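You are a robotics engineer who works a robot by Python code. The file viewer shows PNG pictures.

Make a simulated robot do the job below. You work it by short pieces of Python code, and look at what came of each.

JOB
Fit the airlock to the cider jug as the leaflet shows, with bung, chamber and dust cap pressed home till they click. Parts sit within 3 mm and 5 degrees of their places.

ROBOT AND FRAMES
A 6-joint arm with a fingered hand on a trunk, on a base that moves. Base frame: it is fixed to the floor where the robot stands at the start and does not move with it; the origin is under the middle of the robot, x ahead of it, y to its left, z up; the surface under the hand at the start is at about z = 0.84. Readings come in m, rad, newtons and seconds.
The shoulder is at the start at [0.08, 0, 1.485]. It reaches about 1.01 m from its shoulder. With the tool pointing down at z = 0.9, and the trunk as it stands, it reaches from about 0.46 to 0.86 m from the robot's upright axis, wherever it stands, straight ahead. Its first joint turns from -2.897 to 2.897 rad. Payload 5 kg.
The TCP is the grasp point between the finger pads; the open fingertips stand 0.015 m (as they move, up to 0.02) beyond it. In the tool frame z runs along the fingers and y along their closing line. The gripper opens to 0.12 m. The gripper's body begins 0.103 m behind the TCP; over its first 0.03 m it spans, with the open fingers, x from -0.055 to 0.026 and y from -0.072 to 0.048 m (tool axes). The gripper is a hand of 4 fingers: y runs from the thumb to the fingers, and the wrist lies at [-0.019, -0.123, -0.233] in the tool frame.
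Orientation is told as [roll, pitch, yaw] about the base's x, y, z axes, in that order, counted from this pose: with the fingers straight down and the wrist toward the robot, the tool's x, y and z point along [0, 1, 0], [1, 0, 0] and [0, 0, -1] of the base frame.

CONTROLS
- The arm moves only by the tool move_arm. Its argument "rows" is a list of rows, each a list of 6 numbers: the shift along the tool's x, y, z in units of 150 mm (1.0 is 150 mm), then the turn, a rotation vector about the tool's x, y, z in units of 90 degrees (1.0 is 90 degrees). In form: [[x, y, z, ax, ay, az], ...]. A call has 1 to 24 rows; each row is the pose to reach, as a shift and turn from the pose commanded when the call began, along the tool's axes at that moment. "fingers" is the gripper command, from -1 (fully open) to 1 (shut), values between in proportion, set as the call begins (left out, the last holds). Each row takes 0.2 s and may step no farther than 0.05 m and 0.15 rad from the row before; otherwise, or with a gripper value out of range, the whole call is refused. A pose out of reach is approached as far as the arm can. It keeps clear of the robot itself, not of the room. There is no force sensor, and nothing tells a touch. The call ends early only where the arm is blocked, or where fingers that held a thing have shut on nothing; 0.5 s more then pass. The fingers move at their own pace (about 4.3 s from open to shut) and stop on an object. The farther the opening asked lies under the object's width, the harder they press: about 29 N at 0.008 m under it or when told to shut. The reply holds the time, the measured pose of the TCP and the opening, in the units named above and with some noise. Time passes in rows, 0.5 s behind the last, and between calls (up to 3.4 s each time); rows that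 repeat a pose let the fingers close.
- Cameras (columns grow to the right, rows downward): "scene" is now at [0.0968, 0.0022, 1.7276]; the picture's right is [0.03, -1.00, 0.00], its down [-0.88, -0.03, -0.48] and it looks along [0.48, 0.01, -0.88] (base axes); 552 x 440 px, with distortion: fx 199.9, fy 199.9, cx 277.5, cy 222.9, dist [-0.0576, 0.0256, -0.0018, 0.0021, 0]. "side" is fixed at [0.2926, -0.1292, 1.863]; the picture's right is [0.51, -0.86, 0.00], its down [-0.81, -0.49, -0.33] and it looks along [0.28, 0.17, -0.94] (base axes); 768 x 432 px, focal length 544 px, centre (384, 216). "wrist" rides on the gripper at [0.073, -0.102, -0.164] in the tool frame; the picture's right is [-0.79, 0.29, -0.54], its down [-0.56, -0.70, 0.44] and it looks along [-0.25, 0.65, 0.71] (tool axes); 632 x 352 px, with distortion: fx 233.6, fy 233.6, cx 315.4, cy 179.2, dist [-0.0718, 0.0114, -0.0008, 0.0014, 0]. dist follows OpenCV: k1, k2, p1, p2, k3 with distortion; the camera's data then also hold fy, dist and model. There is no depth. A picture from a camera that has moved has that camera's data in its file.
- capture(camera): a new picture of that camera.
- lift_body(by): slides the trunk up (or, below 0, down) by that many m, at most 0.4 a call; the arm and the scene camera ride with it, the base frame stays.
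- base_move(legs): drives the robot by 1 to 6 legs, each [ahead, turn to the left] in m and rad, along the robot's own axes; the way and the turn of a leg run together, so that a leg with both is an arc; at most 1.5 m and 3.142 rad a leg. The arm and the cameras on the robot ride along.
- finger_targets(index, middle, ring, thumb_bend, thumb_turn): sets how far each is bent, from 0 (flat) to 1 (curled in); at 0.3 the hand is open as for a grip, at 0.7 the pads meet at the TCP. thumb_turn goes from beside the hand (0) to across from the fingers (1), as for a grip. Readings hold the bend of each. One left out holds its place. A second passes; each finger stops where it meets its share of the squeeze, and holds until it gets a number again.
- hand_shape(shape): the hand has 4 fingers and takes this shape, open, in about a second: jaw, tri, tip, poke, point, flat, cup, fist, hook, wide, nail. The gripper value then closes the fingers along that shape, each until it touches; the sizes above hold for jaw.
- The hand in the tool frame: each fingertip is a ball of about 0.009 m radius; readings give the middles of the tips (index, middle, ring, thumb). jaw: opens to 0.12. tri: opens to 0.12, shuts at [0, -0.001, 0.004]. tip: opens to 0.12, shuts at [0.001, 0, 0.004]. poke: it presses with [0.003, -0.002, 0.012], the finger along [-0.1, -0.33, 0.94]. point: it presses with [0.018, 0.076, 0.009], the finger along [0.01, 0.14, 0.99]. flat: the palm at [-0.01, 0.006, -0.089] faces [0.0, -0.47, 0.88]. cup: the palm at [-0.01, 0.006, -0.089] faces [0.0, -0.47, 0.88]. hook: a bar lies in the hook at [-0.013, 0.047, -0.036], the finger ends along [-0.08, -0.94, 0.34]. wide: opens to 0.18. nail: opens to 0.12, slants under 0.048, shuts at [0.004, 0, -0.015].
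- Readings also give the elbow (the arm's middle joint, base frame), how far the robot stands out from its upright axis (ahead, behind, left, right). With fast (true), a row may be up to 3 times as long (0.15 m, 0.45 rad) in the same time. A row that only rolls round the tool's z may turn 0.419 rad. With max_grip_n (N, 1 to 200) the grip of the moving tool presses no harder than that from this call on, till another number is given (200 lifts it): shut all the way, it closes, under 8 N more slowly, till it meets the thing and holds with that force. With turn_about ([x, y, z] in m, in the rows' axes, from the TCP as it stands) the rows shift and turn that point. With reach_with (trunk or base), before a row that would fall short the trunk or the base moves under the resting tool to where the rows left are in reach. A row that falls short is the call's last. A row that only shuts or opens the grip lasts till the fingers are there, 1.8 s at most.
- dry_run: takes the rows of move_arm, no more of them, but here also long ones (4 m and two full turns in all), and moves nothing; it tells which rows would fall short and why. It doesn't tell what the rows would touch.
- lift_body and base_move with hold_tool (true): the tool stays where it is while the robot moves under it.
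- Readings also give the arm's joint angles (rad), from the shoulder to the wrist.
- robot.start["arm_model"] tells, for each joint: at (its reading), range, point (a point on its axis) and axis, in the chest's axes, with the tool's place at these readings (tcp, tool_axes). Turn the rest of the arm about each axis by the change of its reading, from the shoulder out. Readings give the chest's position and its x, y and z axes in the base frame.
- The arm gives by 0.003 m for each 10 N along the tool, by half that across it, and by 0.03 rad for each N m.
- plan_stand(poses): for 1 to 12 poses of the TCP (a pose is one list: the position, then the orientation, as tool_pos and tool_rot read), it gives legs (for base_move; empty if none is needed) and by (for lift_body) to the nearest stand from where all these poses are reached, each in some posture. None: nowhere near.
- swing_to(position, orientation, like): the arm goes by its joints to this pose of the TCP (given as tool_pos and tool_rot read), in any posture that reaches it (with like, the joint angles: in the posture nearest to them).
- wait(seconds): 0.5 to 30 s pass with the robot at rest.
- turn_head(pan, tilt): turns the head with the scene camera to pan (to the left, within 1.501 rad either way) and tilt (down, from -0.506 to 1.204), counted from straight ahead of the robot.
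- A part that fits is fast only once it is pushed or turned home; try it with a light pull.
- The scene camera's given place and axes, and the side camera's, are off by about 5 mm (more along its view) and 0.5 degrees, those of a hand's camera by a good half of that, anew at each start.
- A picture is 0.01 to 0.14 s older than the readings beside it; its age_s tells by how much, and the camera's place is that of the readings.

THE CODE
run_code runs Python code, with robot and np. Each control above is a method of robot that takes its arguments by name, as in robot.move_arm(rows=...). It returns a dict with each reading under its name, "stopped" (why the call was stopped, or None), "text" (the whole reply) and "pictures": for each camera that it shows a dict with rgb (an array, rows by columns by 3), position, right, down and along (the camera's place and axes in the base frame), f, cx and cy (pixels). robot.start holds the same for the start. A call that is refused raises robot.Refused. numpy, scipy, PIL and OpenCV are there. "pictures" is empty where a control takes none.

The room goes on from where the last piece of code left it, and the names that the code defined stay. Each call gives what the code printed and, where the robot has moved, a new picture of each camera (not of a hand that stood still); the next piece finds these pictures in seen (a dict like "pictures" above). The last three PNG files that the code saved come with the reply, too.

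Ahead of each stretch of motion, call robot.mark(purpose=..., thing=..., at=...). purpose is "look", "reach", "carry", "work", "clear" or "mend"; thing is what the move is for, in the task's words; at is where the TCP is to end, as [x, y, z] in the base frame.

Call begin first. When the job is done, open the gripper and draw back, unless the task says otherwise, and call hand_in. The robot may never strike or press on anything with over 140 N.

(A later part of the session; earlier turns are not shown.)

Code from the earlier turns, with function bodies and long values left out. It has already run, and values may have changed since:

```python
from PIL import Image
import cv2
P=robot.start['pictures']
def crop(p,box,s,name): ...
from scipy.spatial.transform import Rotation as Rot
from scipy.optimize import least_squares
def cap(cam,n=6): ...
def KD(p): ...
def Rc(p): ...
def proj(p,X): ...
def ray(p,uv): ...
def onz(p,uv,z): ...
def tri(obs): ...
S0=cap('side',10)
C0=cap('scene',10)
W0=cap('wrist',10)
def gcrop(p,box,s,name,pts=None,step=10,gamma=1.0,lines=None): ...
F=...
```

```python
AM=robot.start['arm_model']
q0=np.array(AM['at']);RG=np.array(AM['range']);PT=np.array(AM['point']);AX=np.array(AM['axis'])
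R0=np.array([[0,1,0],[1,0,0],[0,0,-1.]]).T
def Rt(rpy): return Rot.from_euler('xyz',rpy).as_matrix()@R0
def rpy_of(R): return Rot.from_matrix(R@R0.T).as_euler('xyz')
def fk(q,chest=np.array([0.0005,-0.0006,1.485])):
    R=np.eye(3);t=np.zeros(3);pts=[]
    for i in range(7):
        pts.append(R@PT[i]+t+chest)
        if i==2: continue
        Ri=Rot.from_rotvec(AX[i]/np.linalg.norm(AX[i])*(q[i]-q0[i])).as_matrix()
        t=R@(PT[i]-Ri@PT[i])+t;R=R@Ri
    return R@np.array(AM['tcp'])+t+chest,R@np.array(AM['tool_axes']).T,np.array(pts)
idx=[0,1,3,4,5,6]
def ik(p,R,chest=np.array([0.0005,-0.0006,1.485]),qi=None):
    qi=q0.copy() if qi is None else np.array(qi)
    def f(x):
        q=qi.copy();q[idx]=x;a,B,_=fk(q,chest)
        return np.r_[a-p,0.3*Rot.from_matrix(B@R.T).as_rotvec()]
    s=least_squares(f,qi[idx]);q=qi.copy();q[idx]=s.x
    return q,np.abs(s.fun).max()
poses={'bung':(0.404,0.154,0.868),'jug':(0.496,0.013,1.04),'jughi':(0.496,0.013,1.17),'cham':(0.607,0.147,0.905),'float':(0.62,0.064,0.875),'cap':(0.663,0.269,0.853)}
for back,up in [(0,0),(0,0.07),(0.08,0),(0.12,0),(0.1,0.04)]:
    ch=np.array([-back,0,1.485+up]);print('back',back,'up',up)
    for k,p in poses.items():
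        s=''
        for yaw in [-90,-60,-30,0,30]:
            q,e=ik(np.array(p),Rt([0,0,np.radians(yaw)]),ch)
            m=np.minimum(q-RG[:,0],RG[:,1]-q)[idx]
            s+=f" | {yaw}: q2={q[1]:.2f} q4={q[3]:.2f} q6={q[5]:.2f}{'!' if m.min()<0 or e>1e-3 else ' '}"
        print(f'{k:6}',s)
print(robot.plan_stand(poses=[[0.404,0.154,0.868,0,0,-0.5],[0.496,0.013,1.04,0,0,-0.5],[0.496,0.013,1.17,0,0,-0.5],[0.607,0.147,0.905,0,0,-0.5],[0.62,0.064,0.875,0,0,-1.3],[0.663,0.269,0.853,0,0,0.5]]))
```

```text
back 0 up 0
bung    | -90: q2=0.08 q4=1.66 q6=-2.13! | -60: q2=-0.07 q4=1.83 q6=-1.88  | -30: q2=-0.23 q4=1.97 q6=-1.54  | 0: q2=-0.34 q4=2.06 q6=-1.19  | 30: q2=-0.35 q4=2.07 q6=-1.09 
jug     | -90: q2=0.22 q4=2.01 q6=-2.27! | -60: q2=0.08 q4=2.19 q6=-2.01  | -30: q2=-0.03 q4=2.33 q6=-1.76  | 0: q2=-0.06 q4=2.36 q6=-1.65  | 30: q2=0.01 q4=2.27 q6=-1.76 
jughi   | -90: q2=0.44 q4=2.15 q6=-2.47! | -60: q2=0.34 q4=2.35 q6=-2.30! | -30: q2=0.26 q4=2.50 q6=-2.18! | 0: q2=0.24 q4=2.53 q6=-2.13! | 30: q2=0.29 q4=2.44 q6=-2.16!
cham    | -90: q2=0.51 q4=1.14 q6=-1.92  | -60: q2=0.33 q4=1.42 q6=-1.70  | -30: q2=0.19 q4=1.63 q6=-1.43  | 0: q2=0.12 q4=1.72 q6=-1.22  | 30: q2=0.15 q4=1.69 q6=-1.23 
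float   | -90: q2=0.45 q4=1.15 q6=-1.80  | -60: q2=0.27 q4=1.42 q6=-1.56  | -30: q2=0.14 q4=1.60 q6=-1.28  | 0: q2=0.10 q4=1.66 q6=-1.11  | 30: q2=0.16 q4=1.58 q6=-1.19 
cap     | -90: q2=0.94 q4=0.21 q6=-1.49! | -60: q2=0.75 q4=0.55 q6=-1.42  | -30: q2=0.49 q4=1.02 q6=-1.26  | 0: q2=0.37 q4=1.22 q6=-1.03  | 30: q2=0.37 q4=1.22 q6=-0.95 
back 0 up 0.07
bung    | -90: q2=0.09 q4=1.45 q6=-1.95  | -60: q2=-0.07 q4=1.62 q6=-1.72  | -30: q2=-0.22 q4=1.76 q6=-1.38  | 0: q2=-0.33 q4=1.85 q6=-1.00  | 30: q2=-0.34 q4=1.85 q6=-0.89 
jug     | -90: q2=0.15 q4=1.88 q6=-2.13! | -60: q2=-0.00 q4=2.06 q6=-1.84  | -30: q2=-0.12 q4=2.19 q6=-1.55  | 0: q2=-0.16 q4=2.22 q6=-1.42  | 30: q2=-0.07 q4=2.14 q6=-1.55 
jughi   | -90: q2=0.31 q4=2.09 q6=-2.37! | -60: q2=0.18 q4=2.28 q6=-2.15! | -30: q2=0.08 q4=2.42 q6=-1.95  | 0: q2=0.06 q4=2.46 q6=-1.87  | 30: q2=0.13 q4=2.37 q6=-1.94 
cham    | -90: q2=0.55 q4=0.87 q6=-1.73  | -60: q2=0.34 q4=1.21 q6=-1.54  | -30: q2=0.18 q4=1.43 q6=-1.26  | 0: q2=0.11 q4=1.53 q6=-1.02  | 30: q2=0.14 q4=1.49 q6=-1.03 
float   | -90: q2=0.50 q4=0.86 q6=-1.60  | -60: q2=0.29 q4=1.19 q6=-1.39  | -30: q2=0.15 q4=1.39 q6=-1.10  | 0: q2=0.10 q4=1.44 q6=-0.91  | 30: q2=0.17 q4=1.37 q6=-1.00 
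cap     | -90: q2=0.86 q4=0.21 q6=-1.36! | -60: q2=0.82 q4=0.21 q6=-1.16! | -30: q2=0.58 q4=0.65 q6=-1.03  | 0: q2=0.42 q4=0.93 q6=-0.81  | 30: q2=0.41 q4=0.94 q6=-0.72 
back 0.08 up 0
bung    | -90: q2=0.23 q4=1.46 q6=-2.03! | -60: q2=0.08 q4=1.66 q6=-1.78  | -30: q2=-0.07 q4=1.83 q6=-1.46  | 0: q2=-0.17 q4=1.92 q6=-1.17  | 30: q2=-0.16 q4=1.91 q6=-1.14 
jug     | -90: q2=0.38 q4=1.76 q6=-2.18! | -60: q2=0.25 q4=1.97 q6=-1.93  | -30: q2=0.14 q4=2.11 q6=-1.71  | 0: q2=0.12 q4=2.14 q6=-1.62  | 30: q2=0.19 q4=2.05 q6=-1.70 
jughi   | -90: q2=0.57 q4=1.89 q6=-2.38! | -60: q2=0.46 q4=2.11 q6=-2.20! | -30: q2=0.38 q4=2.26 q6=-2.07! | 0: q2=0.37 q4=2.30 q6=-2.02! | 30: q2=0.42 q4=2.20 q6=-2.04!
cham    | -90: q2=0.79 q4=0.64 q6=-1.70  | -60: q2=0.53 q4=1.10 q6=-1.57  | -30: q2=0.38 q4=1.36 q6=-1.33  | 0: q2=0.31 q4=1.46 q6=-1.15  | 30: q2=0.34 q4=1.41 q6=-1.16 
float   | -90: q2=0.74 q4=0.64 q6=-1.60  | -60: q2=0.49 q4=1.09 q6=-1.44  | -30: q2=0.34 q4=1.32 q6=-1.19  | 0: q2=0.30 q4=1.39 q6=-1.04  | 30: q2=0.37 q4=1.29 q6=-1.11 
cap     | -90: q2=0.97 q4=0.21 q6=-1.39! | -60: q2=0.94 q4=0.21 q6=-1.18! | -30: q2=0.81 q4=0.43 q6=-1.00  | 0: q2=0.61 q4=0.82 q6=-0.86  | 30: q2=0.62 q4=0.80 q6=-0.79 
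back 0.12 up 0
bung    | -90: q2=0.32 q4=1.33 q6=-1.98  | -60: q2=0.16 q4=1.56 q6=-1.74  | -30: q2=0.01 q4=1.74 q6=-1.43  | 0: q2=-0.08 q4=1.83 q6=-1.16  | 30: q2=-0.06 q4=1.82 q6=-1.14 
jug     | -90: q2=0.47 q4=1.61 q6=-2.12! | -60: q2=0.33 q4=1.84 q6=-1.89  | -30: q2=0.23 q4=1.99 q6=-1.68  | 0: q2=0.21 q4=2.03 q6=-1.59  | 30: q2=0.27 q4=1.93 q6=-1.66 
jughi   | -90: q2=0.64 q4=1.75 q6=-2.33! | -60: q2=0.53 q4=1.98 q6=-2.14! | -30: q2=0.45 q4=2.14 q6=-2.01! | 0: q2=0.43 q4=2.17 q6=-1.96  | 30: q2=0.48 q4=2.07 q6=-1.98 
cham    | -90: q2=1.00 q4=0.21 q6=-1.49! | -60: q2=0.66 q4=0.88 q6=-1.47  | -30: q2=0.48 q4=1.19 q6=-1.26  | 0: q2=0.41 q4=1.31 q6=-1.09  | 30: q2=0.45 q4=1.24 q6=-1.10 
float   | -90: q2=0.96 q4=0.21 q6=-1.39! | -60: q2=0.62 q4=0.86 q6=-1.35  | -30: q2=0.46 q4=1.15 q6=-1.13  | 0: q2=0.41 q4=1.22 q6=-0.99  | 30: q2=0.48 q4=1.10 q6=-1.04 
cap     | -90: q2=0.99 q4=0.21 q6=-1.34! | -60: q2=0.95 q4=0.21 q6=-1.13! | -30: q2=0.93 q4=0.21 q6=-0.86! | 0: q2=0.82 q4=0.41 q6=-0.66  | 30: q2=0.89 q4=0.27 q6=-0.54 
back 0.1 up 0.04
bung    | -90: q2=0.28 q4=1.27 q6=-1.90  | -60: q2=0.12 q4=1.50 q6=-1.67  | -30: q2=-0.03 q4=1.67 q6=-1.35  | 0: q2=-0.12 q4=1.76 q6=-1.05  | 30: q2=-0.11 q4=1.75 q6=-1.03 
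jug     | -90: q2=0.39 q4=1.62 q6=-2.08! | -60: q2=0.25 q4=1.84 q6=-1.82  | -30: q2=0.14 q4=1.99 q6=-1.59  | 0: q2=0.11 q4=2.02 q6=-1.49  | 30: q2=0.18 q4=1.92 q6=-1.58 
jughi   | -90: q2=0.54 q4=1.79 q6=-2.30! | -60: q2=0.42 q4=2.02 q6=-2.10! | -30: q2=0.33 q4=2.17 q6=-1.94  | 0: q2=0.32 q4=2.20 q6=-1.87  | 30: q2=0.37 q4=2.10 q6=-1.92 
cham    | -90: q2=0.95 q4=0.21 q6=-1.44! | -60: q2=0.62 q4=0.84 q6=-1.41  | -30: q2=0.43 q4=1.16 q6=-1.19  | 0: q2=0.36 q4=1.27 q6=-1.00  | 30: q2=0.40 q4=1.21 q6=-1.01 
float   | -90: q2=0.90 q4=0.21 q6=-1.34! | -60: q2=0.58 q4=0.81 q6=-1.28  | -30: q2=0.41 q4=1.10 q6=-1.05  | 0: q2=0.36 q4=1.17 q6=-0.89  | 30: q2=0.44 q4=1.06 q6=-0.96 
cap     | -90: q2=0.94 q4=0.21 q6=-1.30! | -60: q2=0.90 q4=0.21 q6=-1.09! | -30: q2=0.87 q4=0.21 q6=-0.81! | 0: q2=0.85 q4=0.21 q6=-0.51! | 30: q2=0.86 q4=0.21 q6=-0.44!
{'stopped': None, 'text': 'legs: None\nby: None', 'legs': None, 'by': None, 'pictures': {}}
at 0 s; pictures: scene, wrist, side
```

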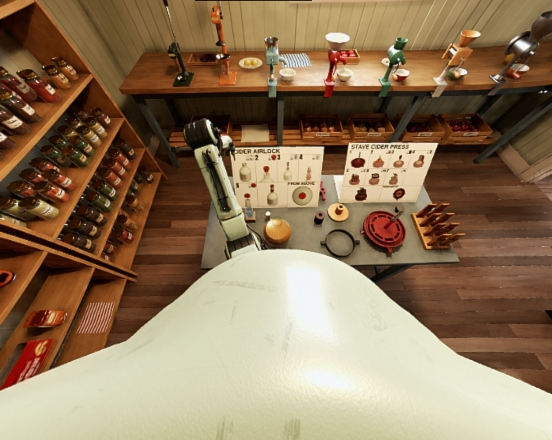

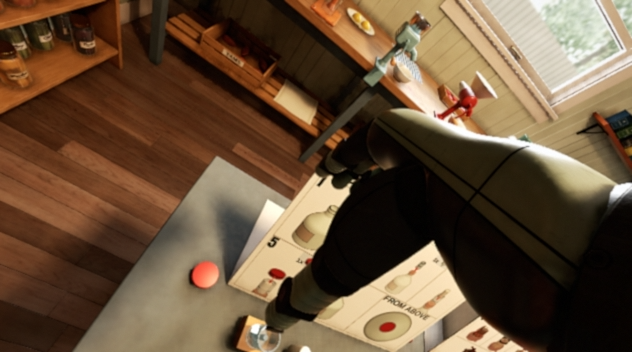

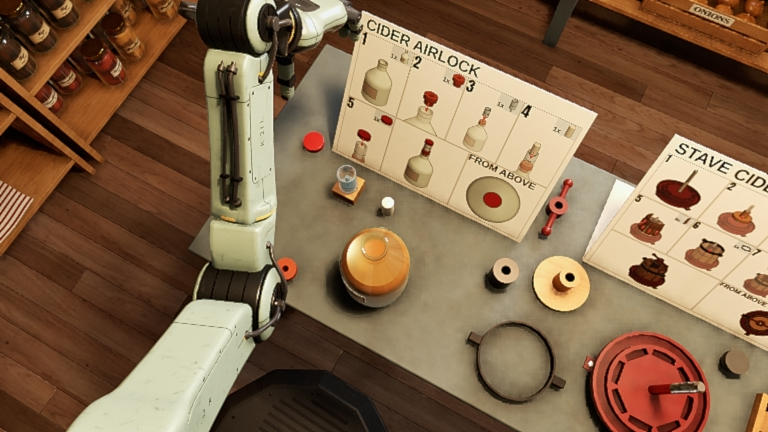

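```python
from scipy.spatial.transform import Slerp
from scipy.interpolate import PchipInterpolator
cmd={'p':np.array(robot.start['tool_pos']),'R':Rt([0,0,0])}
def row(p,R,ref=None):
    ref=ref or cmd
    return list(np.r_[ref['R'].T@(np.array(p)-ref['p'])/0.15,Rot.from_matrix(ref['R'].T@R).as_rotvec()/(np.pi/2)])
def Y(d): return Rt([0,0,np.radians(d)])
for yaw in [-60,-45,-30,-15,0]:
    r=robot.dry_run(rows=[row((0.404,0.154,0.98),Y(yaw)),row((0.404,0.154,0.868),Y(yaw))]);print(yaw,r['text'])
for yaw in [-30,0]:
    r=robot.dry_run(rows=[row((0.496,0.013,1.1),Y(yaw)),row((0.496,0.013,1.03),Y(yaw))]);print(yaw,r['text'])
```

```text
-60 would fall short: row 1, 2 (row 1: joint 5 at its end (1 is at the shoulder); short by 0.075 m and 0.262 rad; another posture of the arm reaches the last pose; with reach_with the robot looks for a place from which the rows are in reach)
fingertips at the last pose, as now bent (base frame): [[0.445, 0.1, 0.864], [0.426, 0.088, 0.863], [0.407, 0.077, 0.868], [0.369, 0.215, 0.866]]
-45 every row is in reach
fingertips at the last pose, as now bent (base frame): [[0.458, 0.112, 0.864], [0.443, 0.096, 0.863], [0.427, 0.081, 0.868], [0.355, 0.204, 0.866]]
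-30 every row is in reach
fingertips at the last pose, as now bent (base frame): [[0.467, 0.128, 0.864], [0.457, 0.108, 0.863], [0.446, 0.089, 0.868], [0.344, 0.189, 0.866]]
-15 every row is in reach
fingertips at the last pose, as now bent (base frame): [[0.472, 0.145, 0.864], [0.467, 0.123, 0.863], [0.461, 0.102, 0.868], [0.337, 0.173, 0.866]]
0 would fall short: row 2 (row 2: the arm would meet the robot's body; short by 0.096 m and 0.0 rad; the last pose is in reach with the trunk moved by -0.1 m; with reach_with the robot looks for a place from which the rows are in reach)
fingertips at the last pose, as now bent (base frame): [[0.472, 0.163, 0.864], [0.473, 0.141, 0.863], [0.473, 0.119, 0.868], [0.335, 0.155, 0.866]]
-30 every row is in reach
fingertips at the last pose, as now bent (base frame): [[0.559, -0.013, 1.026], [0.549, -0.033, 1.025], [0.538, -0.052, 1.03], [0.436, 0.048, 1.028]]
0 every row is in reach
fingertips at the last pose, as now bent (base frame): [[0.564, 0.022, 1.026], [0.565, 0.0, 1.025], [0.565, -0.022, 1.03], [0.427, 0.014, 1.028]]
at 0 s; pictures: scene, wrist, side
```

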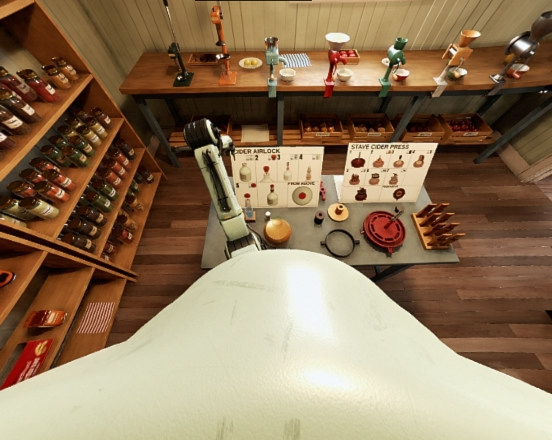

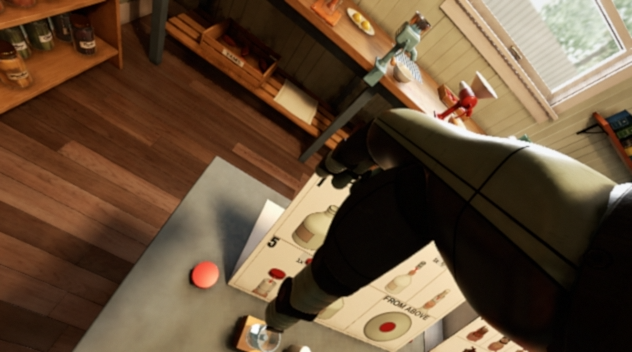

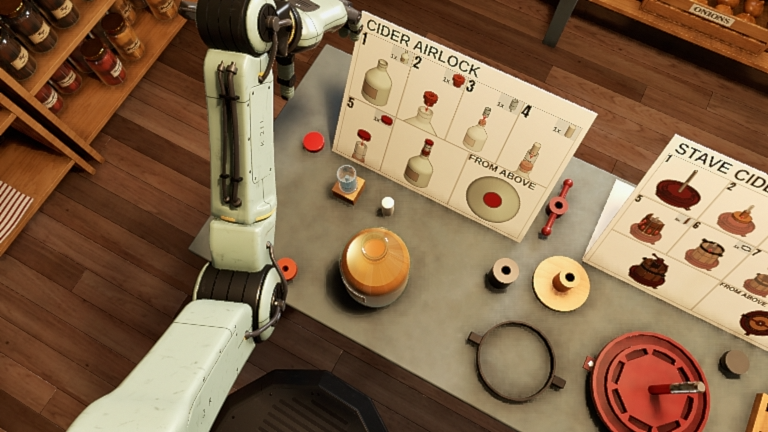

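```python
Rs=Rt(robot.start['tool_rot']);ps=np.array(robot.start['tool_pos'])
pw=P['wrist']
Wt=Rs.T@(pw['position']-ps);WR=Rc(pw)@Rs
print(Wt,WR)
print(W0['position'],pw['position'],Rc(W0)-Rc(pw))
def wcam(p,R):
    c=dict(pw);c['position']=np.array(p)+R@Wt;M=WR@R.T
    c['right'],c['down'],c['along']=M;return c
objs={'bung':(0.404,0.154,0.87),'jug':(0.496,0.013,1.03),'cham':(0.607,0.147,0.92),'float':(0.62,0.064,0.88),'cap':(0.663,0.269,0.85)}
for p,y in [((0.5,0.19,1.08),-20),((0.43,0.165,1.03),-25),((0.404,0.154,0.98),-25),((0.404,0.154,0.92),-25),((0.404,0.154,0.87),-25)]:
    c=wcam(p,Y(y));print(p,y,{k:proj(c,v)[0].round() for k,v in objs.items()})
for i in range(4):
    r=robot.capture(camera='wrist');print(r['pictures']['wrist']['position'],r['pictures']['wrist']['along'])
```

```text
[ 0.0753 -0.1016 -0.1636] [[-0.7895  0.2891 -0.5414]
 [-0.5605 -0.6993  0.4437]
 [-0.2502  0.6538  0.7141]]
[0.5734 0.3102 1.3015] [0.5734 0.3102 1.3015] [[ 0.  0.  0.]
 [-0.  0.  0.]
 [ 0. -0. -0.]]
(0.5, 0.19, 1.08) -20 {'bung': array([257., 340.]), 'jug': array([404., 266.]), 'cham': array([286., 201.]), 'float': array([314., 213.]), 'cap': array([210., 171.])}
(0.43, 0.165, 1.03) -25 {'bung': array([260., 283.]), 'jug': array([407., 193.]), 'cham': array([280., 143.]), 'float': array([310., 162.]), 'cap': array([198., 120.])}
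(0.404, 0.154, 0.98) -25 {'bung': array([267., 255.]), 'jug': array([429., 156.]), 'cham': array([288., 109.]), 'float': array([319., 135.]), 'cap': array([200.,  86.])}
(0.404, 0.154, 0.92) -25 {'bung': array([289., 243.]), 'jug': array([477., 127.]), 'cham': array([309.,  79.]), 'float': array([339., 114.]), 'cap': array([208.,  56.])}
(0.404, 0.154, 0.87) -25 {'bung': array([316., 230.]), 'jug': array([529.,  96.]), 'cham': array([331.,  48.]), 'float': array([359.,  92.]), 'cap': array([217.,  24.])}
[0.5734 0.3102 1.3015] [ 0.6528 -0.2509 -0.7148]
[0.5734 0.3102 1.3015] [ 0.6528 -0.2509 -0.7148]
[0.5734 0.3102 1.3015] [ 0.6528 -0.2509 -0.7148]
[0.5734 0.3102 1.3015] [ 0.6528 -0.2509 -0.7148]
at 0 s; pictures: none, as the robot has not moved
```

```python
LOG=[]
def show(r):
    print('stopped',r['stopped'],'| pos',r['tool_pos'],'rot',r['tool_rot'],'w',r['gripper_width'],'| cmd',cmd['p'],rpy_of(cmd['R']))
    print('   tips',r['fingertips'],'q',r['joint angles'],'chest',r['chest position'],'t',r['clock'])
def path(wps,v=0.035,w=0.11,nmin=2,ease=True):
    # wps: list of (p,R); smooth path from the commanded pose
    Ps=np.array([cmd['p']]+[np.array(a,float) for a,_ in wps]);Rr=Rot.from_matrix([cmd['R']]+[b for _,b in wps])
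    seg=np.maximum(np.maximum(np.linalg.norm(np.diff(Ps,axis=0),axis=1)/v,(Rr[:-1].inv()*Rr[1:]).magnitude()/w),1e-4)
    s=np.r_[0,np.cumsum(seg)];f=PchipInterpolator(s,Ps);g=Slerp(s,Rr)
    n=int(min(24,max(nmin,np.ceil(s[-1]*(1.25 if ease else 1)))))
    u=np.arange(1,n+1)/n
    if ease: u=0.5*u+0.5*(3*u**2-2*u**3)
    t=np.clip(u*s[-1],0,s[-1])
    return [(f(a),g(a).as_matrix()) for a in t]
def go(wps,v=0.035,w=0.11,nmin=2,ease=True,hold=0,dry=False,**kw):
    pts=path(wps,v,w,nmin,ease);pts+= [pts[-1]]*hold
    rows=[[float(x) for x in row(p,R)] for p,R in pts]
    if dry:
        print(len(rows),robot.dry_run(rows=rows)['text']);return
    r=robot.move_arm(rows=rows,**kw)
    if r['stopped'] is None: cmd['p'],cmd['R']=np.array(pts[-1][0]),pts[-1][1]
    else:
        print(r['text']);cmd['p'],cmd['R']=np.array(r['tool_pos']),Rt(r['tool_rot'])
    LOG.append(({k:np.copy(x) for k,x in cmd.items()},{k:x for k,x in r.items() if k!='pictures'}));show(r);return r
def gw(w): return float(1-2*w/0.12)
robot.mark(purpose='reach',thing='bung',at=[0.404,0.154,0.87])
r=robot.hand_shape(shape='tri');print(r['text'])
r=go([((0.43,0.17,1.02),Y(-25))],fingers=gw(0.08))
S1=cap('side');C1=cap('scene');W1=cap('wrist')
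print(Rt(r['tool_rot']).T@(W1['position']-r['tool_pos']),cmd['R'].T@(W1['position']-cmd['p']))
gcrop(W1,(130,60,500,352),4,'a.png',step=20)
```

```text
clock: 0.9
tool_pos: [0.6748, 0.2348, 1.1379]
tool_rot: [0.0, 0.001, -0.001]
gripper_width: 0.1183
shape: tri
bend: [0.31, 0.3, 0.94, 0.3, 0.97]
fingertips: [[0.0115, 0.0677, 0.0048], [-0.0108, 0.0691, 0.006], [-0.0335, -0.0079, -0.0628], [-0.0005, -0.0699, 0.0017]]
joint angles: [-0.429, 0.559, 0.0, 1.785, -0.257, -1.738, 0.307]
elbow: [0.3052, 0.1044, 1.1593]
trunk travel left (down, up): [-0.764, 0.076]
robot x, y, heading: [0.0004, -0.0007, -0.001]
stands out: [0.767, 0.296, 0.338, 0.338]
chest position: [0.0009, -0.0006, 1.4843]
chest axes: [[1.0, 0.0, 0.0], [0.0, 1.0, -0.0001], [0.0, 0.0001, 1.0]]
head pan, tilt: [0.03, 1.072]
stopped None | pos [0.4301, 0.1697, 1.0199] rot [0.004, 0.0, -0.43] w 0.08 | cmd [0.43 0.17 1.02] [ 0.      0.     -0.4363]
   tips [[0.0114, 0.0487, 0.0056], [-0.0112, 0.049, 0.0052], [-0.0331, -0.0082, -0.0645], [-0.0001, -0.0498, 0.0036]] q [-0.723, -0.061, 0.0, 2.286, -0.613, -1.868, 0.862] chest [0.0005, -0.0007, 1.4843] t 3.4
[ 0.0749 -0.102  -0.1633] [ 0.0733 -0.1023 -0.1635]
at 3 s; pictures: scene, wrist, side, a.png
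```

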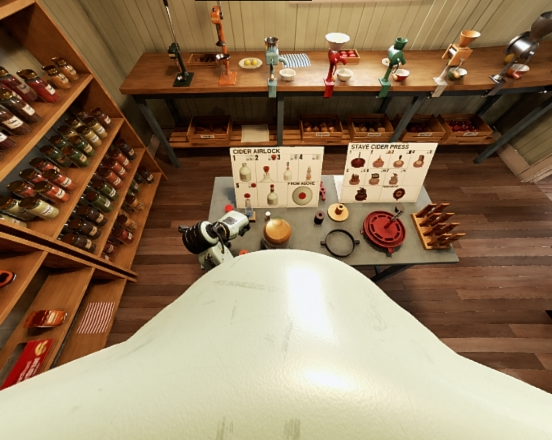

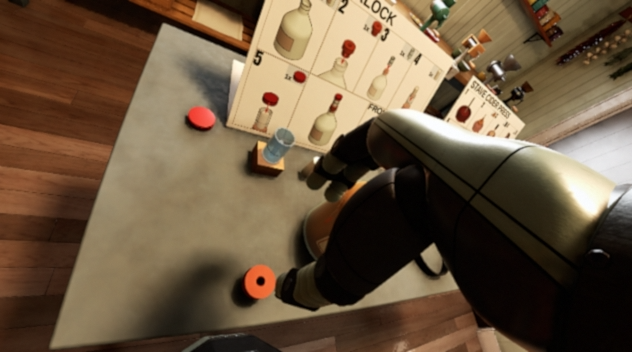

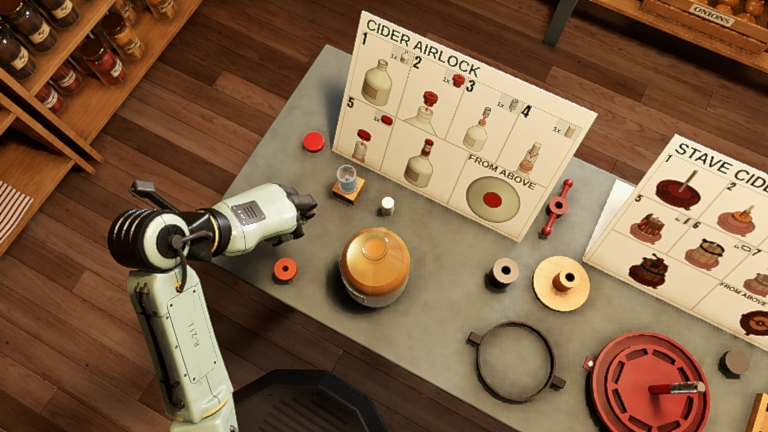

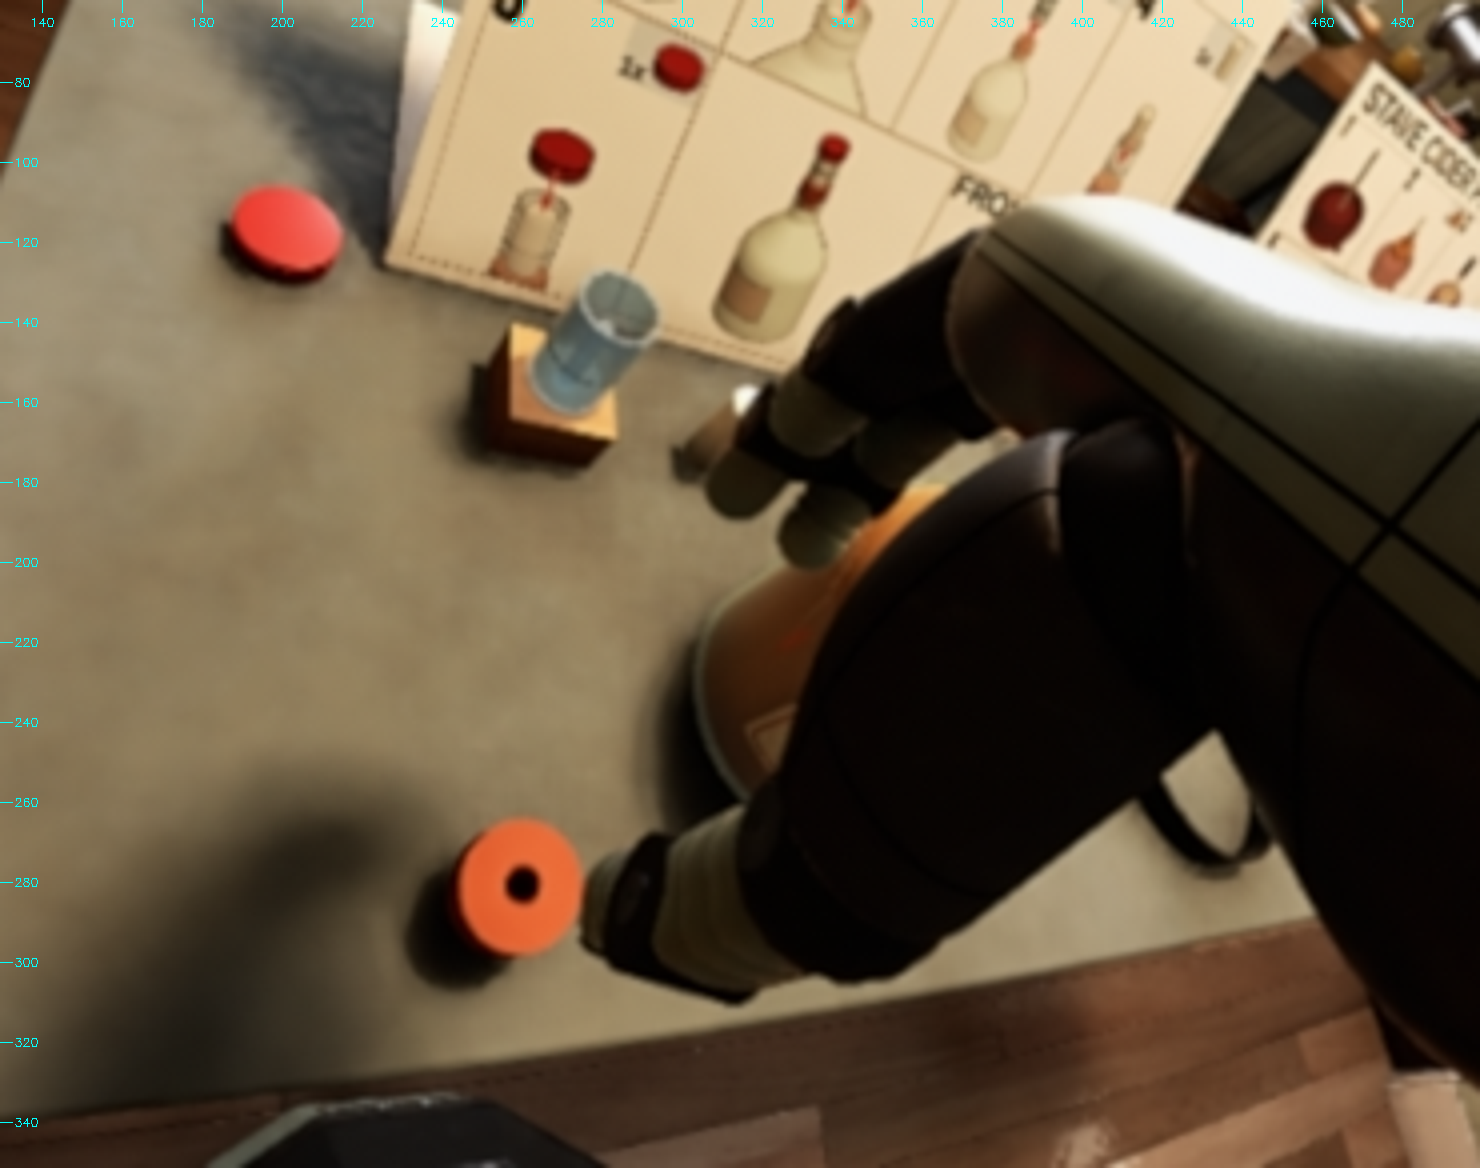

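```python
from scipy.ndimage import map_coordinates, gaussian_filter
R1=r
def circ(c,r,n=72,R=None,a0=0,a1=2*np.pi):
    a=np.linspace(a0,a1,n);L=np.c_[r*np.cos(a),r*np.sin(a),0*a]
    return np.array(c)+(L if R is None else L@R.T)
def radial_edges(p,c,r0,r1,chan,angs=np.arange(0,360,6),sign=-1):
    I=chan(p['rgbf']);out=[]
    rr=np.arange(r0,r1,0.1)
    for a in np.radians(angs):
        u=c[0]+rr*np.cos(a);v=c[1]+rr*np.sin(a)
        g=np.gradient(gaussian_filter(map_coordinates(I,[v,u],order=3),3))*sign
        i=np.argmax(g);lo=max(0,i-10);hi=min(len(rr),i+11);w=np.clip(g[lo:hi]-0.4*g[i],0,None)
        x=(rr[lo:hi]*w).sum()/w.sum();out.append((c[0]+x*np.cos(a),c[1]+x*np.sin(a)))
    return np.array(out)
red=lambda I:I[...,0]
redness=lambda I:I[...,0]-I[...,1]
def ell(e): return cv2.fitEllipse(e.astype(np.float32))
eS=radial_edges(S1,(285,268),8,14,redness);eW=radial_edges(W1,(260,281),12,21,redness)
hS=radial_edges(S1,(285,268),1,6,red,sign=1);hW=radial_edges(W1,(260,281),2,8,red,sign=1)
for e in (eS,eW,hS,hW): print(ell(e))
X,res=tri([(S1,ell(hS)[0]),(W1,ell(hW)[0])]);print(X,res)
for p,e in((S1,eS),(W1,eW),(S1,hS),(W1,hW)):
    Q=np.array([onz(p,x,X[2]) for x in e]);print(Q.mean(0),np.linalg.norm(Q-Q.mean(0),axis=1).mean())
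def tipsW(r): return np.array(r['tool_pos'])+np.array(r['fingertips'])@Rt(r['tool_rot']).T
def ball(p,c,rad):
    d=c-p['position'];d/=np.linalg.norm(d);a=np.cross(d,[0,0,1]);a/=np.linalg.norm(a);b=np.cross(d,a)
    return proj(p,circ(c,rad,R=np.c_[a,b,d]))
gcrop(W1,(230,150,380,320),7,'a.png',lines=[ball(W1,t,0.009) for t in tipsW(R1)],pts=np.r_[eW,hW],gamma=0.6)
gcrop(S1,(265,250,305,290),20,'b.png',pts=np.r_[eS,hS],step=5)
gcrop(W1,(175,90,335,190),9,'c.png',gamma=0.8)
```

```text
((285.0765380859375, 268.6773376464844), (22.47862434387207, 23.386940002441406), 78.69637298583984)
((259.61370849609375, 281.3170471191406), (30.890199661254883, 33.92604064941406), 8.529035568237305)
((284.9043884277344, 268.1455993652344), (5.663423538208008, 5.950894355773926), 72.94853973388672)
((260.181396484375, 280.711181640625), (8.15226936340332, 8.86474609375), 11.14278793334961)
[0.4059 0.1574 0.8583] [array([ 0.08, -0.12]), array([-0.02,  0.21])]
[0.4055 0.157  0.8583] 0.021951512591192948
[0.4058 0.1576 0.8583] 0.021963760802986017
[0.4058 0.1574 0.8583] 0.005549538590493729
[0.406  0.1575 0.8583] 0.005765872716396709
at 3 s; pictures: a.png, b.png, c.png
```

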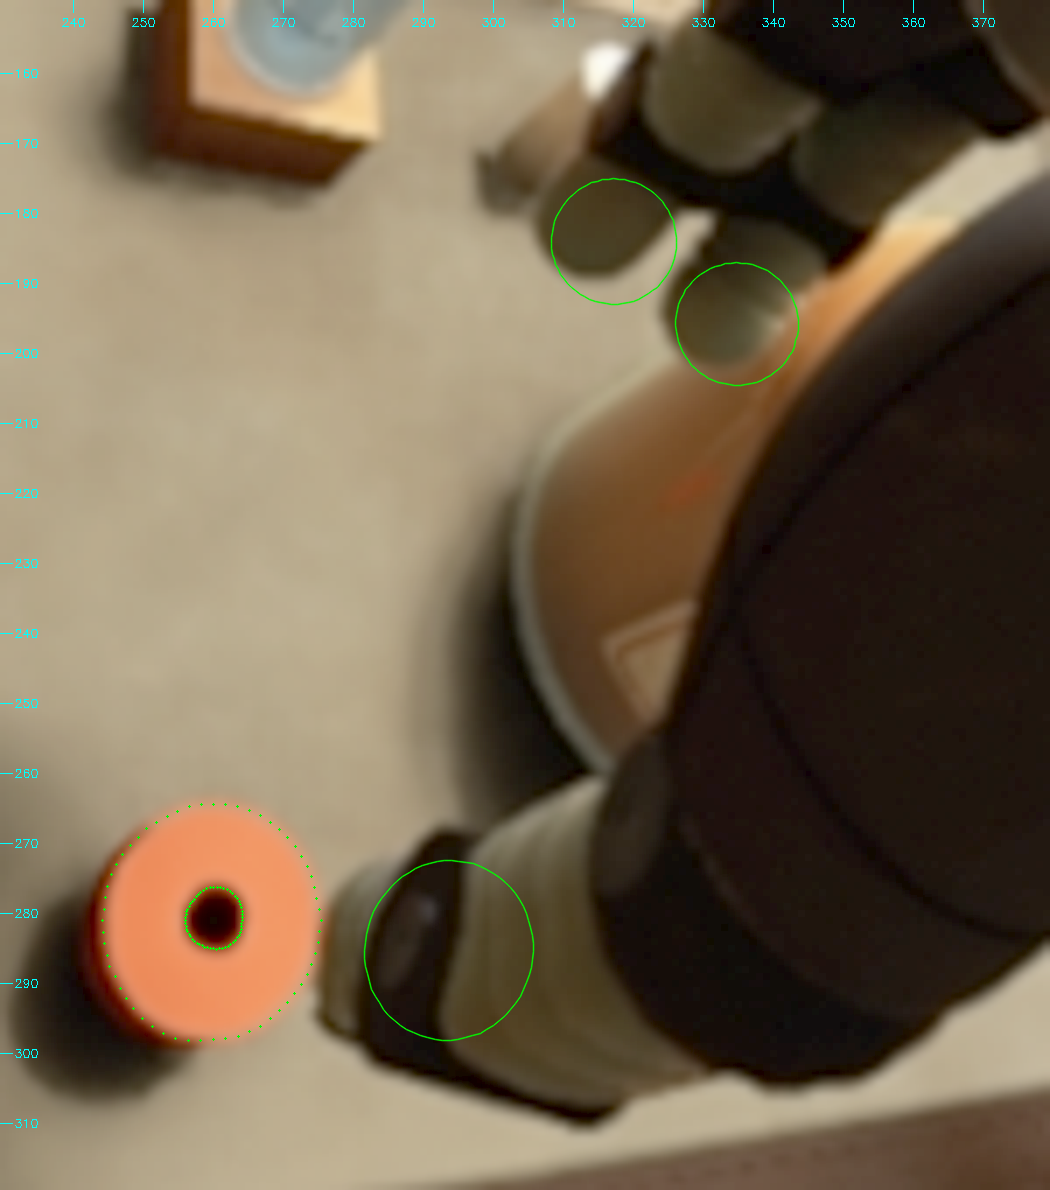

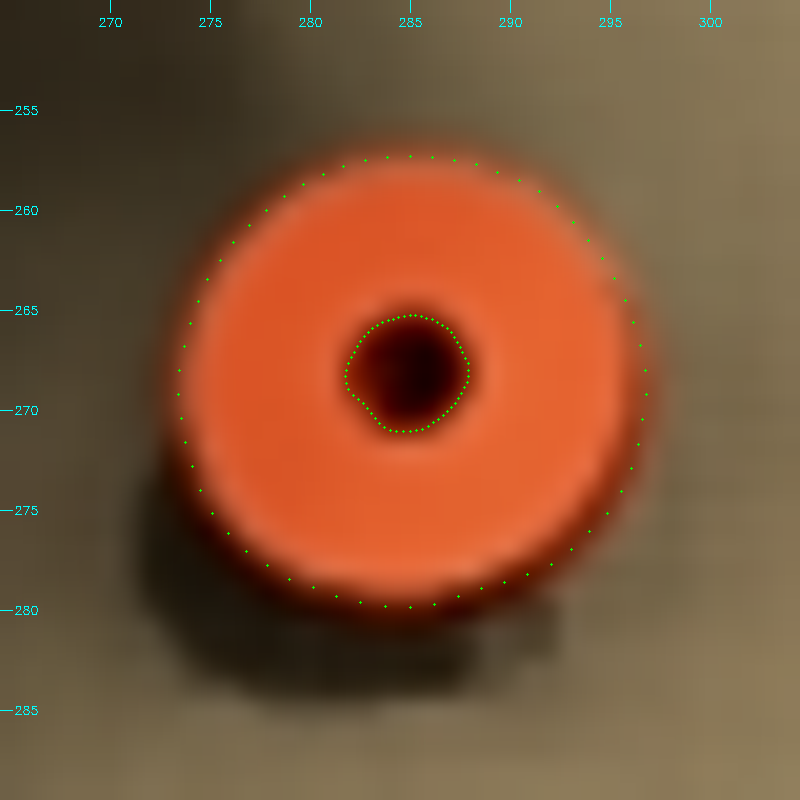

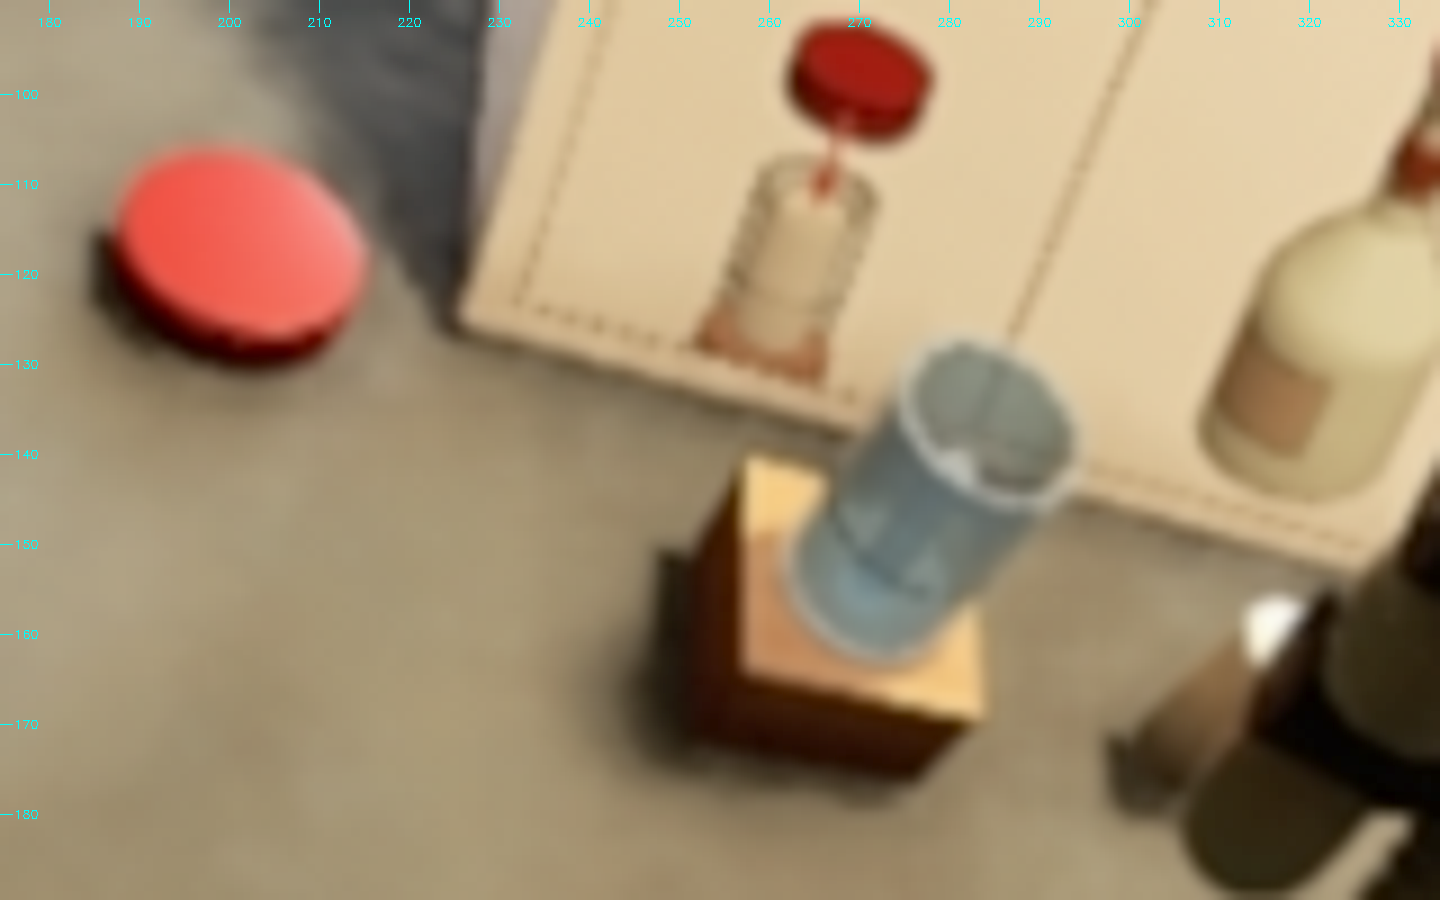

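```python
r=go([((0.408,0.158,0.95),Y(-25)),((0.405,0.157,0.905),Y(-25))],v=0.03,fingers=gw(0.07));R2=r
S2=cap('side');C2=cap('scene');W2=cap('wrist')
print(Rt(r['tool_rot']).T@(W2['position']-r['tool_pos']))
gcrop(W2,(230,160,380,320),7,'a.png',lines=[ball(W2,t,0.009) for t in tipsW(R2)],gamma=0.6)
gcrop(W2,(0,0,632,352),2.4,'b.png',step=50)
```

```text
stopped None | pos [0.4057, 0.1583, 0.904] rot [-0.004, 0.004, -0.44] w 0.0698 | cmd [0.405 0.157 0.905] [ 0.      0.     -0.4363]
   tips [[0.0104, 0.0442, 0.0052], [-0.0124, 0.0442, 0.0046], [-0.0331, -0.0082, -0.0645], [0.0001, -0.0447, 0.0041]] q [-0.752, -0.23, 0.0, 2.084, -0.592, -1.581, 1.101] chest [0.0009, -0.0006, 1.4843] t 4.8
[ 0.0736 -0.1028 -0.1634]
at 5 s; pictures: scene, wrist, side, a.png, b.png
```

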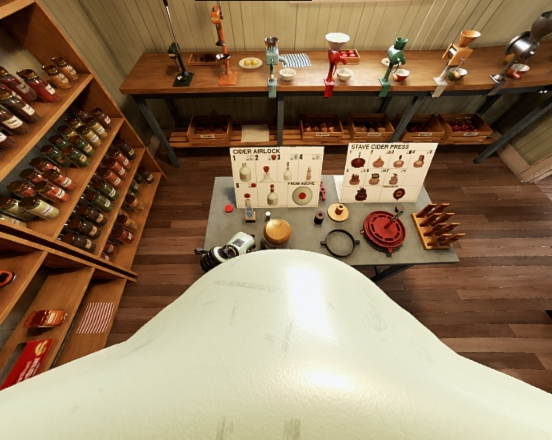

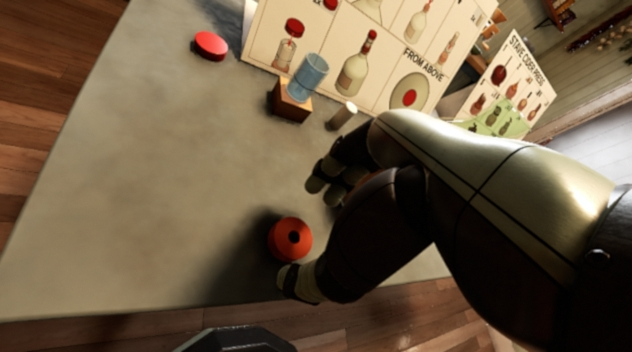

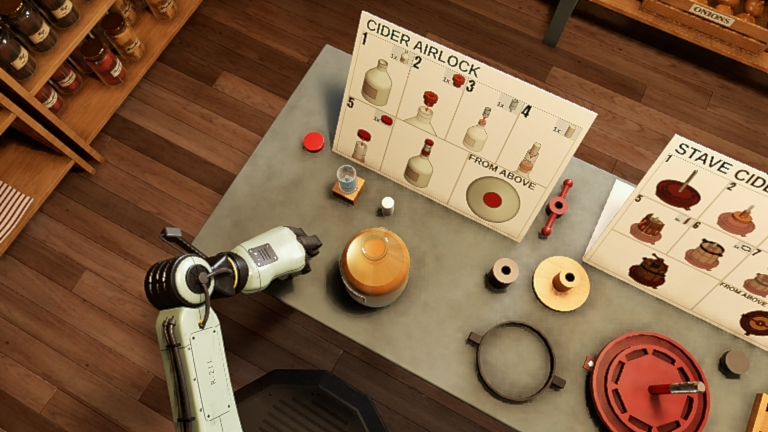

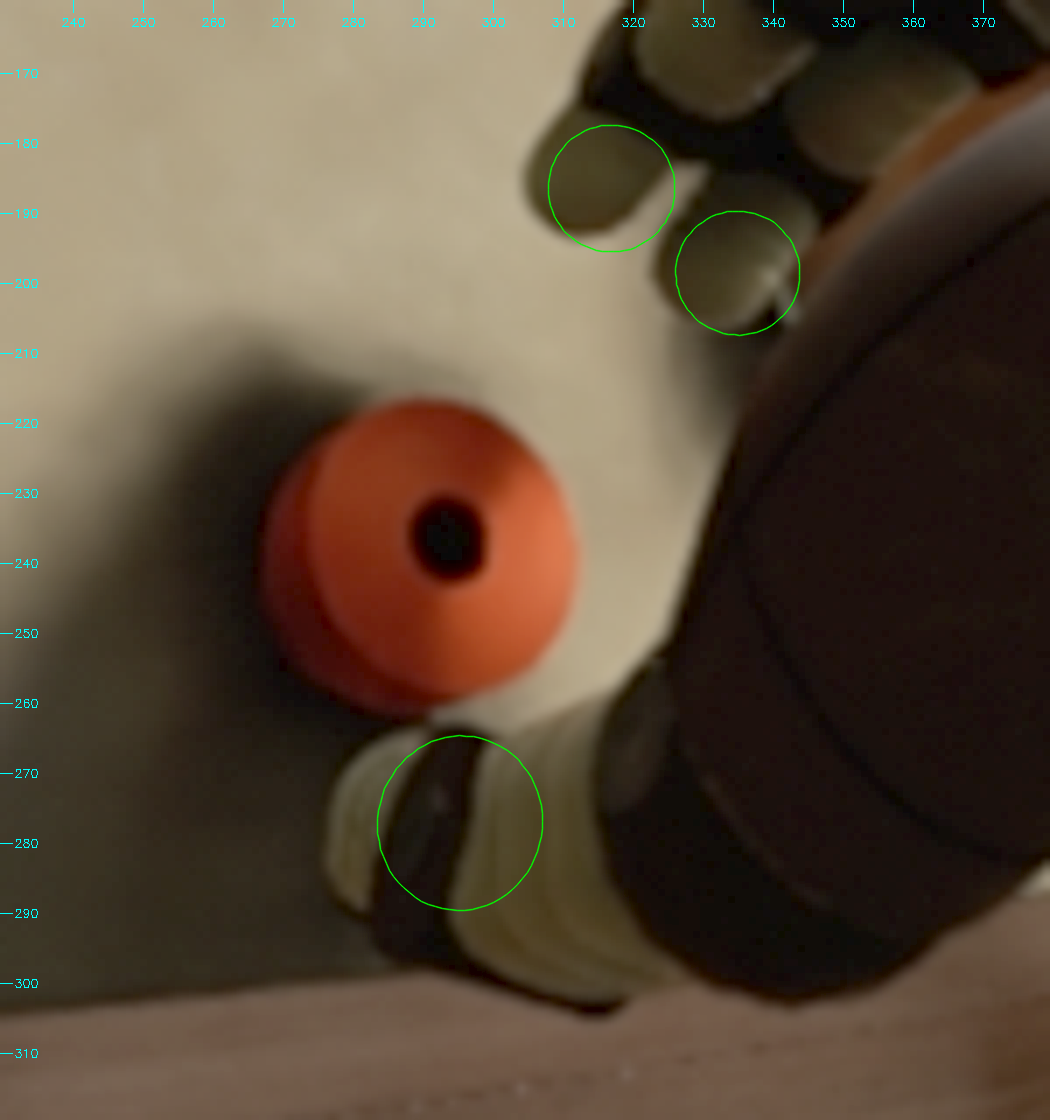

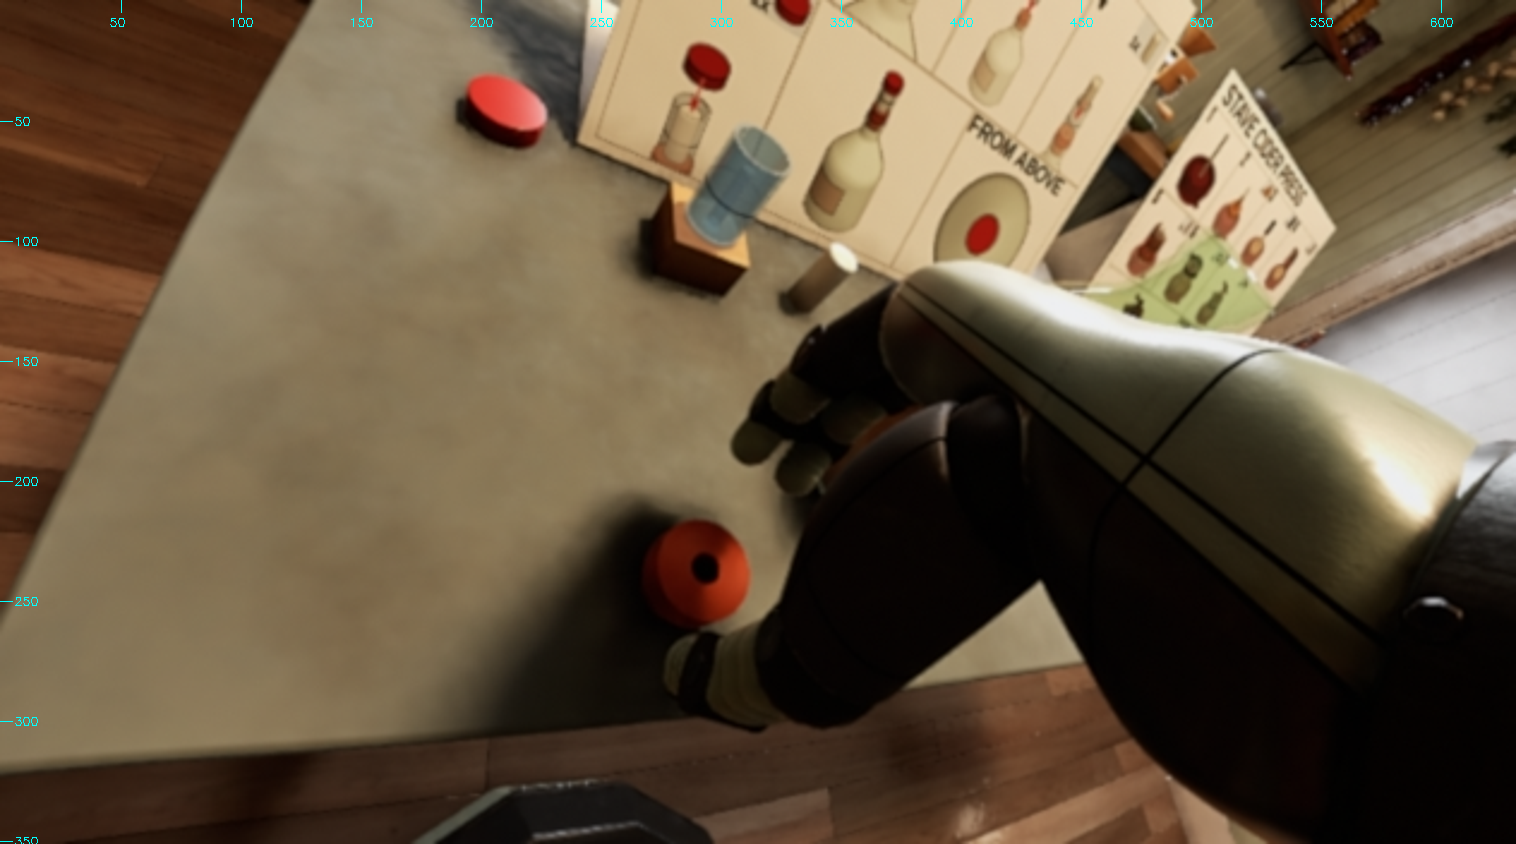

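```python
for r_,W in((R1,W1),(R2,W2)):
    p=r_['pictures'].get('wrist')
    if p: print('reply cam',p['position'],p['along'],Rt(r_['tool_rot']).T@(p['position']-r_['tool_pos']))
    print('later cam',W['position'],W['along'])
    a,B,_=fk(np.array(r_['joint angles']),np.array(r_['chest position']));print('fk',a,rpy_of(B))
print(seen['wrist']['position'],seen['wrist']['along'])
def toolfrom(W):
    R=Rc(W).T@WR;u,_,vt=np.linalg.svd(R);R=u@vt
    return W['position']-R@Wt,R
for W in(W0,W1,W2,seen['wrist']):
    a,B=toolfrom(W);print(a,rpy_of(B))
print(C0['position'],C1['position'],C2['position'],C0['along'],C1['along'],C2['along'])
BL=tri([(S0,(331.4,150.2)),(W0,(227.3,283.3)),(W1,(225.5,125.3))])[0]
BR=onz(S0,(519.2,242.2),BL[2]);TR=np.array([0.846,-0.192,1.10])
ex=(BR-BL)/np.linalg.norm(BR-BL);ey=TR-BR;ey-=ex*(ey@ex);ey/=np.linalg.norm(ey)
print(BL,BR,ex,ey)
def rect(p,O,ex,ey,w=0.43,h=0.32,res=0.001):
    a,b=np.meshgrid(np.arange(0,w,res),np.arange(h,0,-res))
    X=O+a.reshape(-1,1)*ex+b.reshape(-1,1)*ey
    uv=proj(p,X).reshape(a.shape+(2,)).astype(np.float32)
    return cv2.remap(p['rgbf'],uv[...,0],uv[...,1],cv2.INTER_CUBIC),uv
ims=[rect(p,BL,ex,ey)[0] for p in(S1,C1,W0,W1,W2,S2)]
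Image.fromarray(np.clip(np.vstack([np.hstack(ims[:3]),np.hstack(ims[3:])]),0,255).astype(np.uint8)).save('a.png')
```

```text
later cam [0.3683 0.2797 1.1835] [ 0.4899 -0.4992 -0.7147]
fk [0.4304 0.1687 1.0188] [ 0.0004  0.0001 -0.4314]
later cam [0.3449 0.269  1.0675] [ 0.4802 -0.5054 -0.7169]
fk [0.406  0.1573 0.9039] [-0.0005  0.0014 -0.4392]
[0.3449 0.269  1.0675] [ 0.4802 -0.5054 -0.7169]
[0.6748 0.2348 1.1378] [ 0.     0.001 -0.001]
[0.4293 0.1692 1.0197] [ 0.0027 -0.0002 -0.4319]
[0.4037 0.1575 0.9035] [-0.002   0.005  -0.4416]
[0.4037 0.1575 0.9035] [-0.002   0.005  -0.4416]
[0.0968 0.0022 1.7276] [0.0962 0.002  1.7276] [0.0967 0.0022 1.7276] [ 0.478   0.0141 -0.8782] [ 0.4783  0.0142 -0.8781] [ 0.4781  0.0141 -0.8782]
[0.6665 0.2266 0.8383] [ 0.6875 -0.2018  0.8383] [ 0.049  -0.9988 -0.    ] [0.518  0.0254 0.855 ]
at 5 s; pictures: a.png
```

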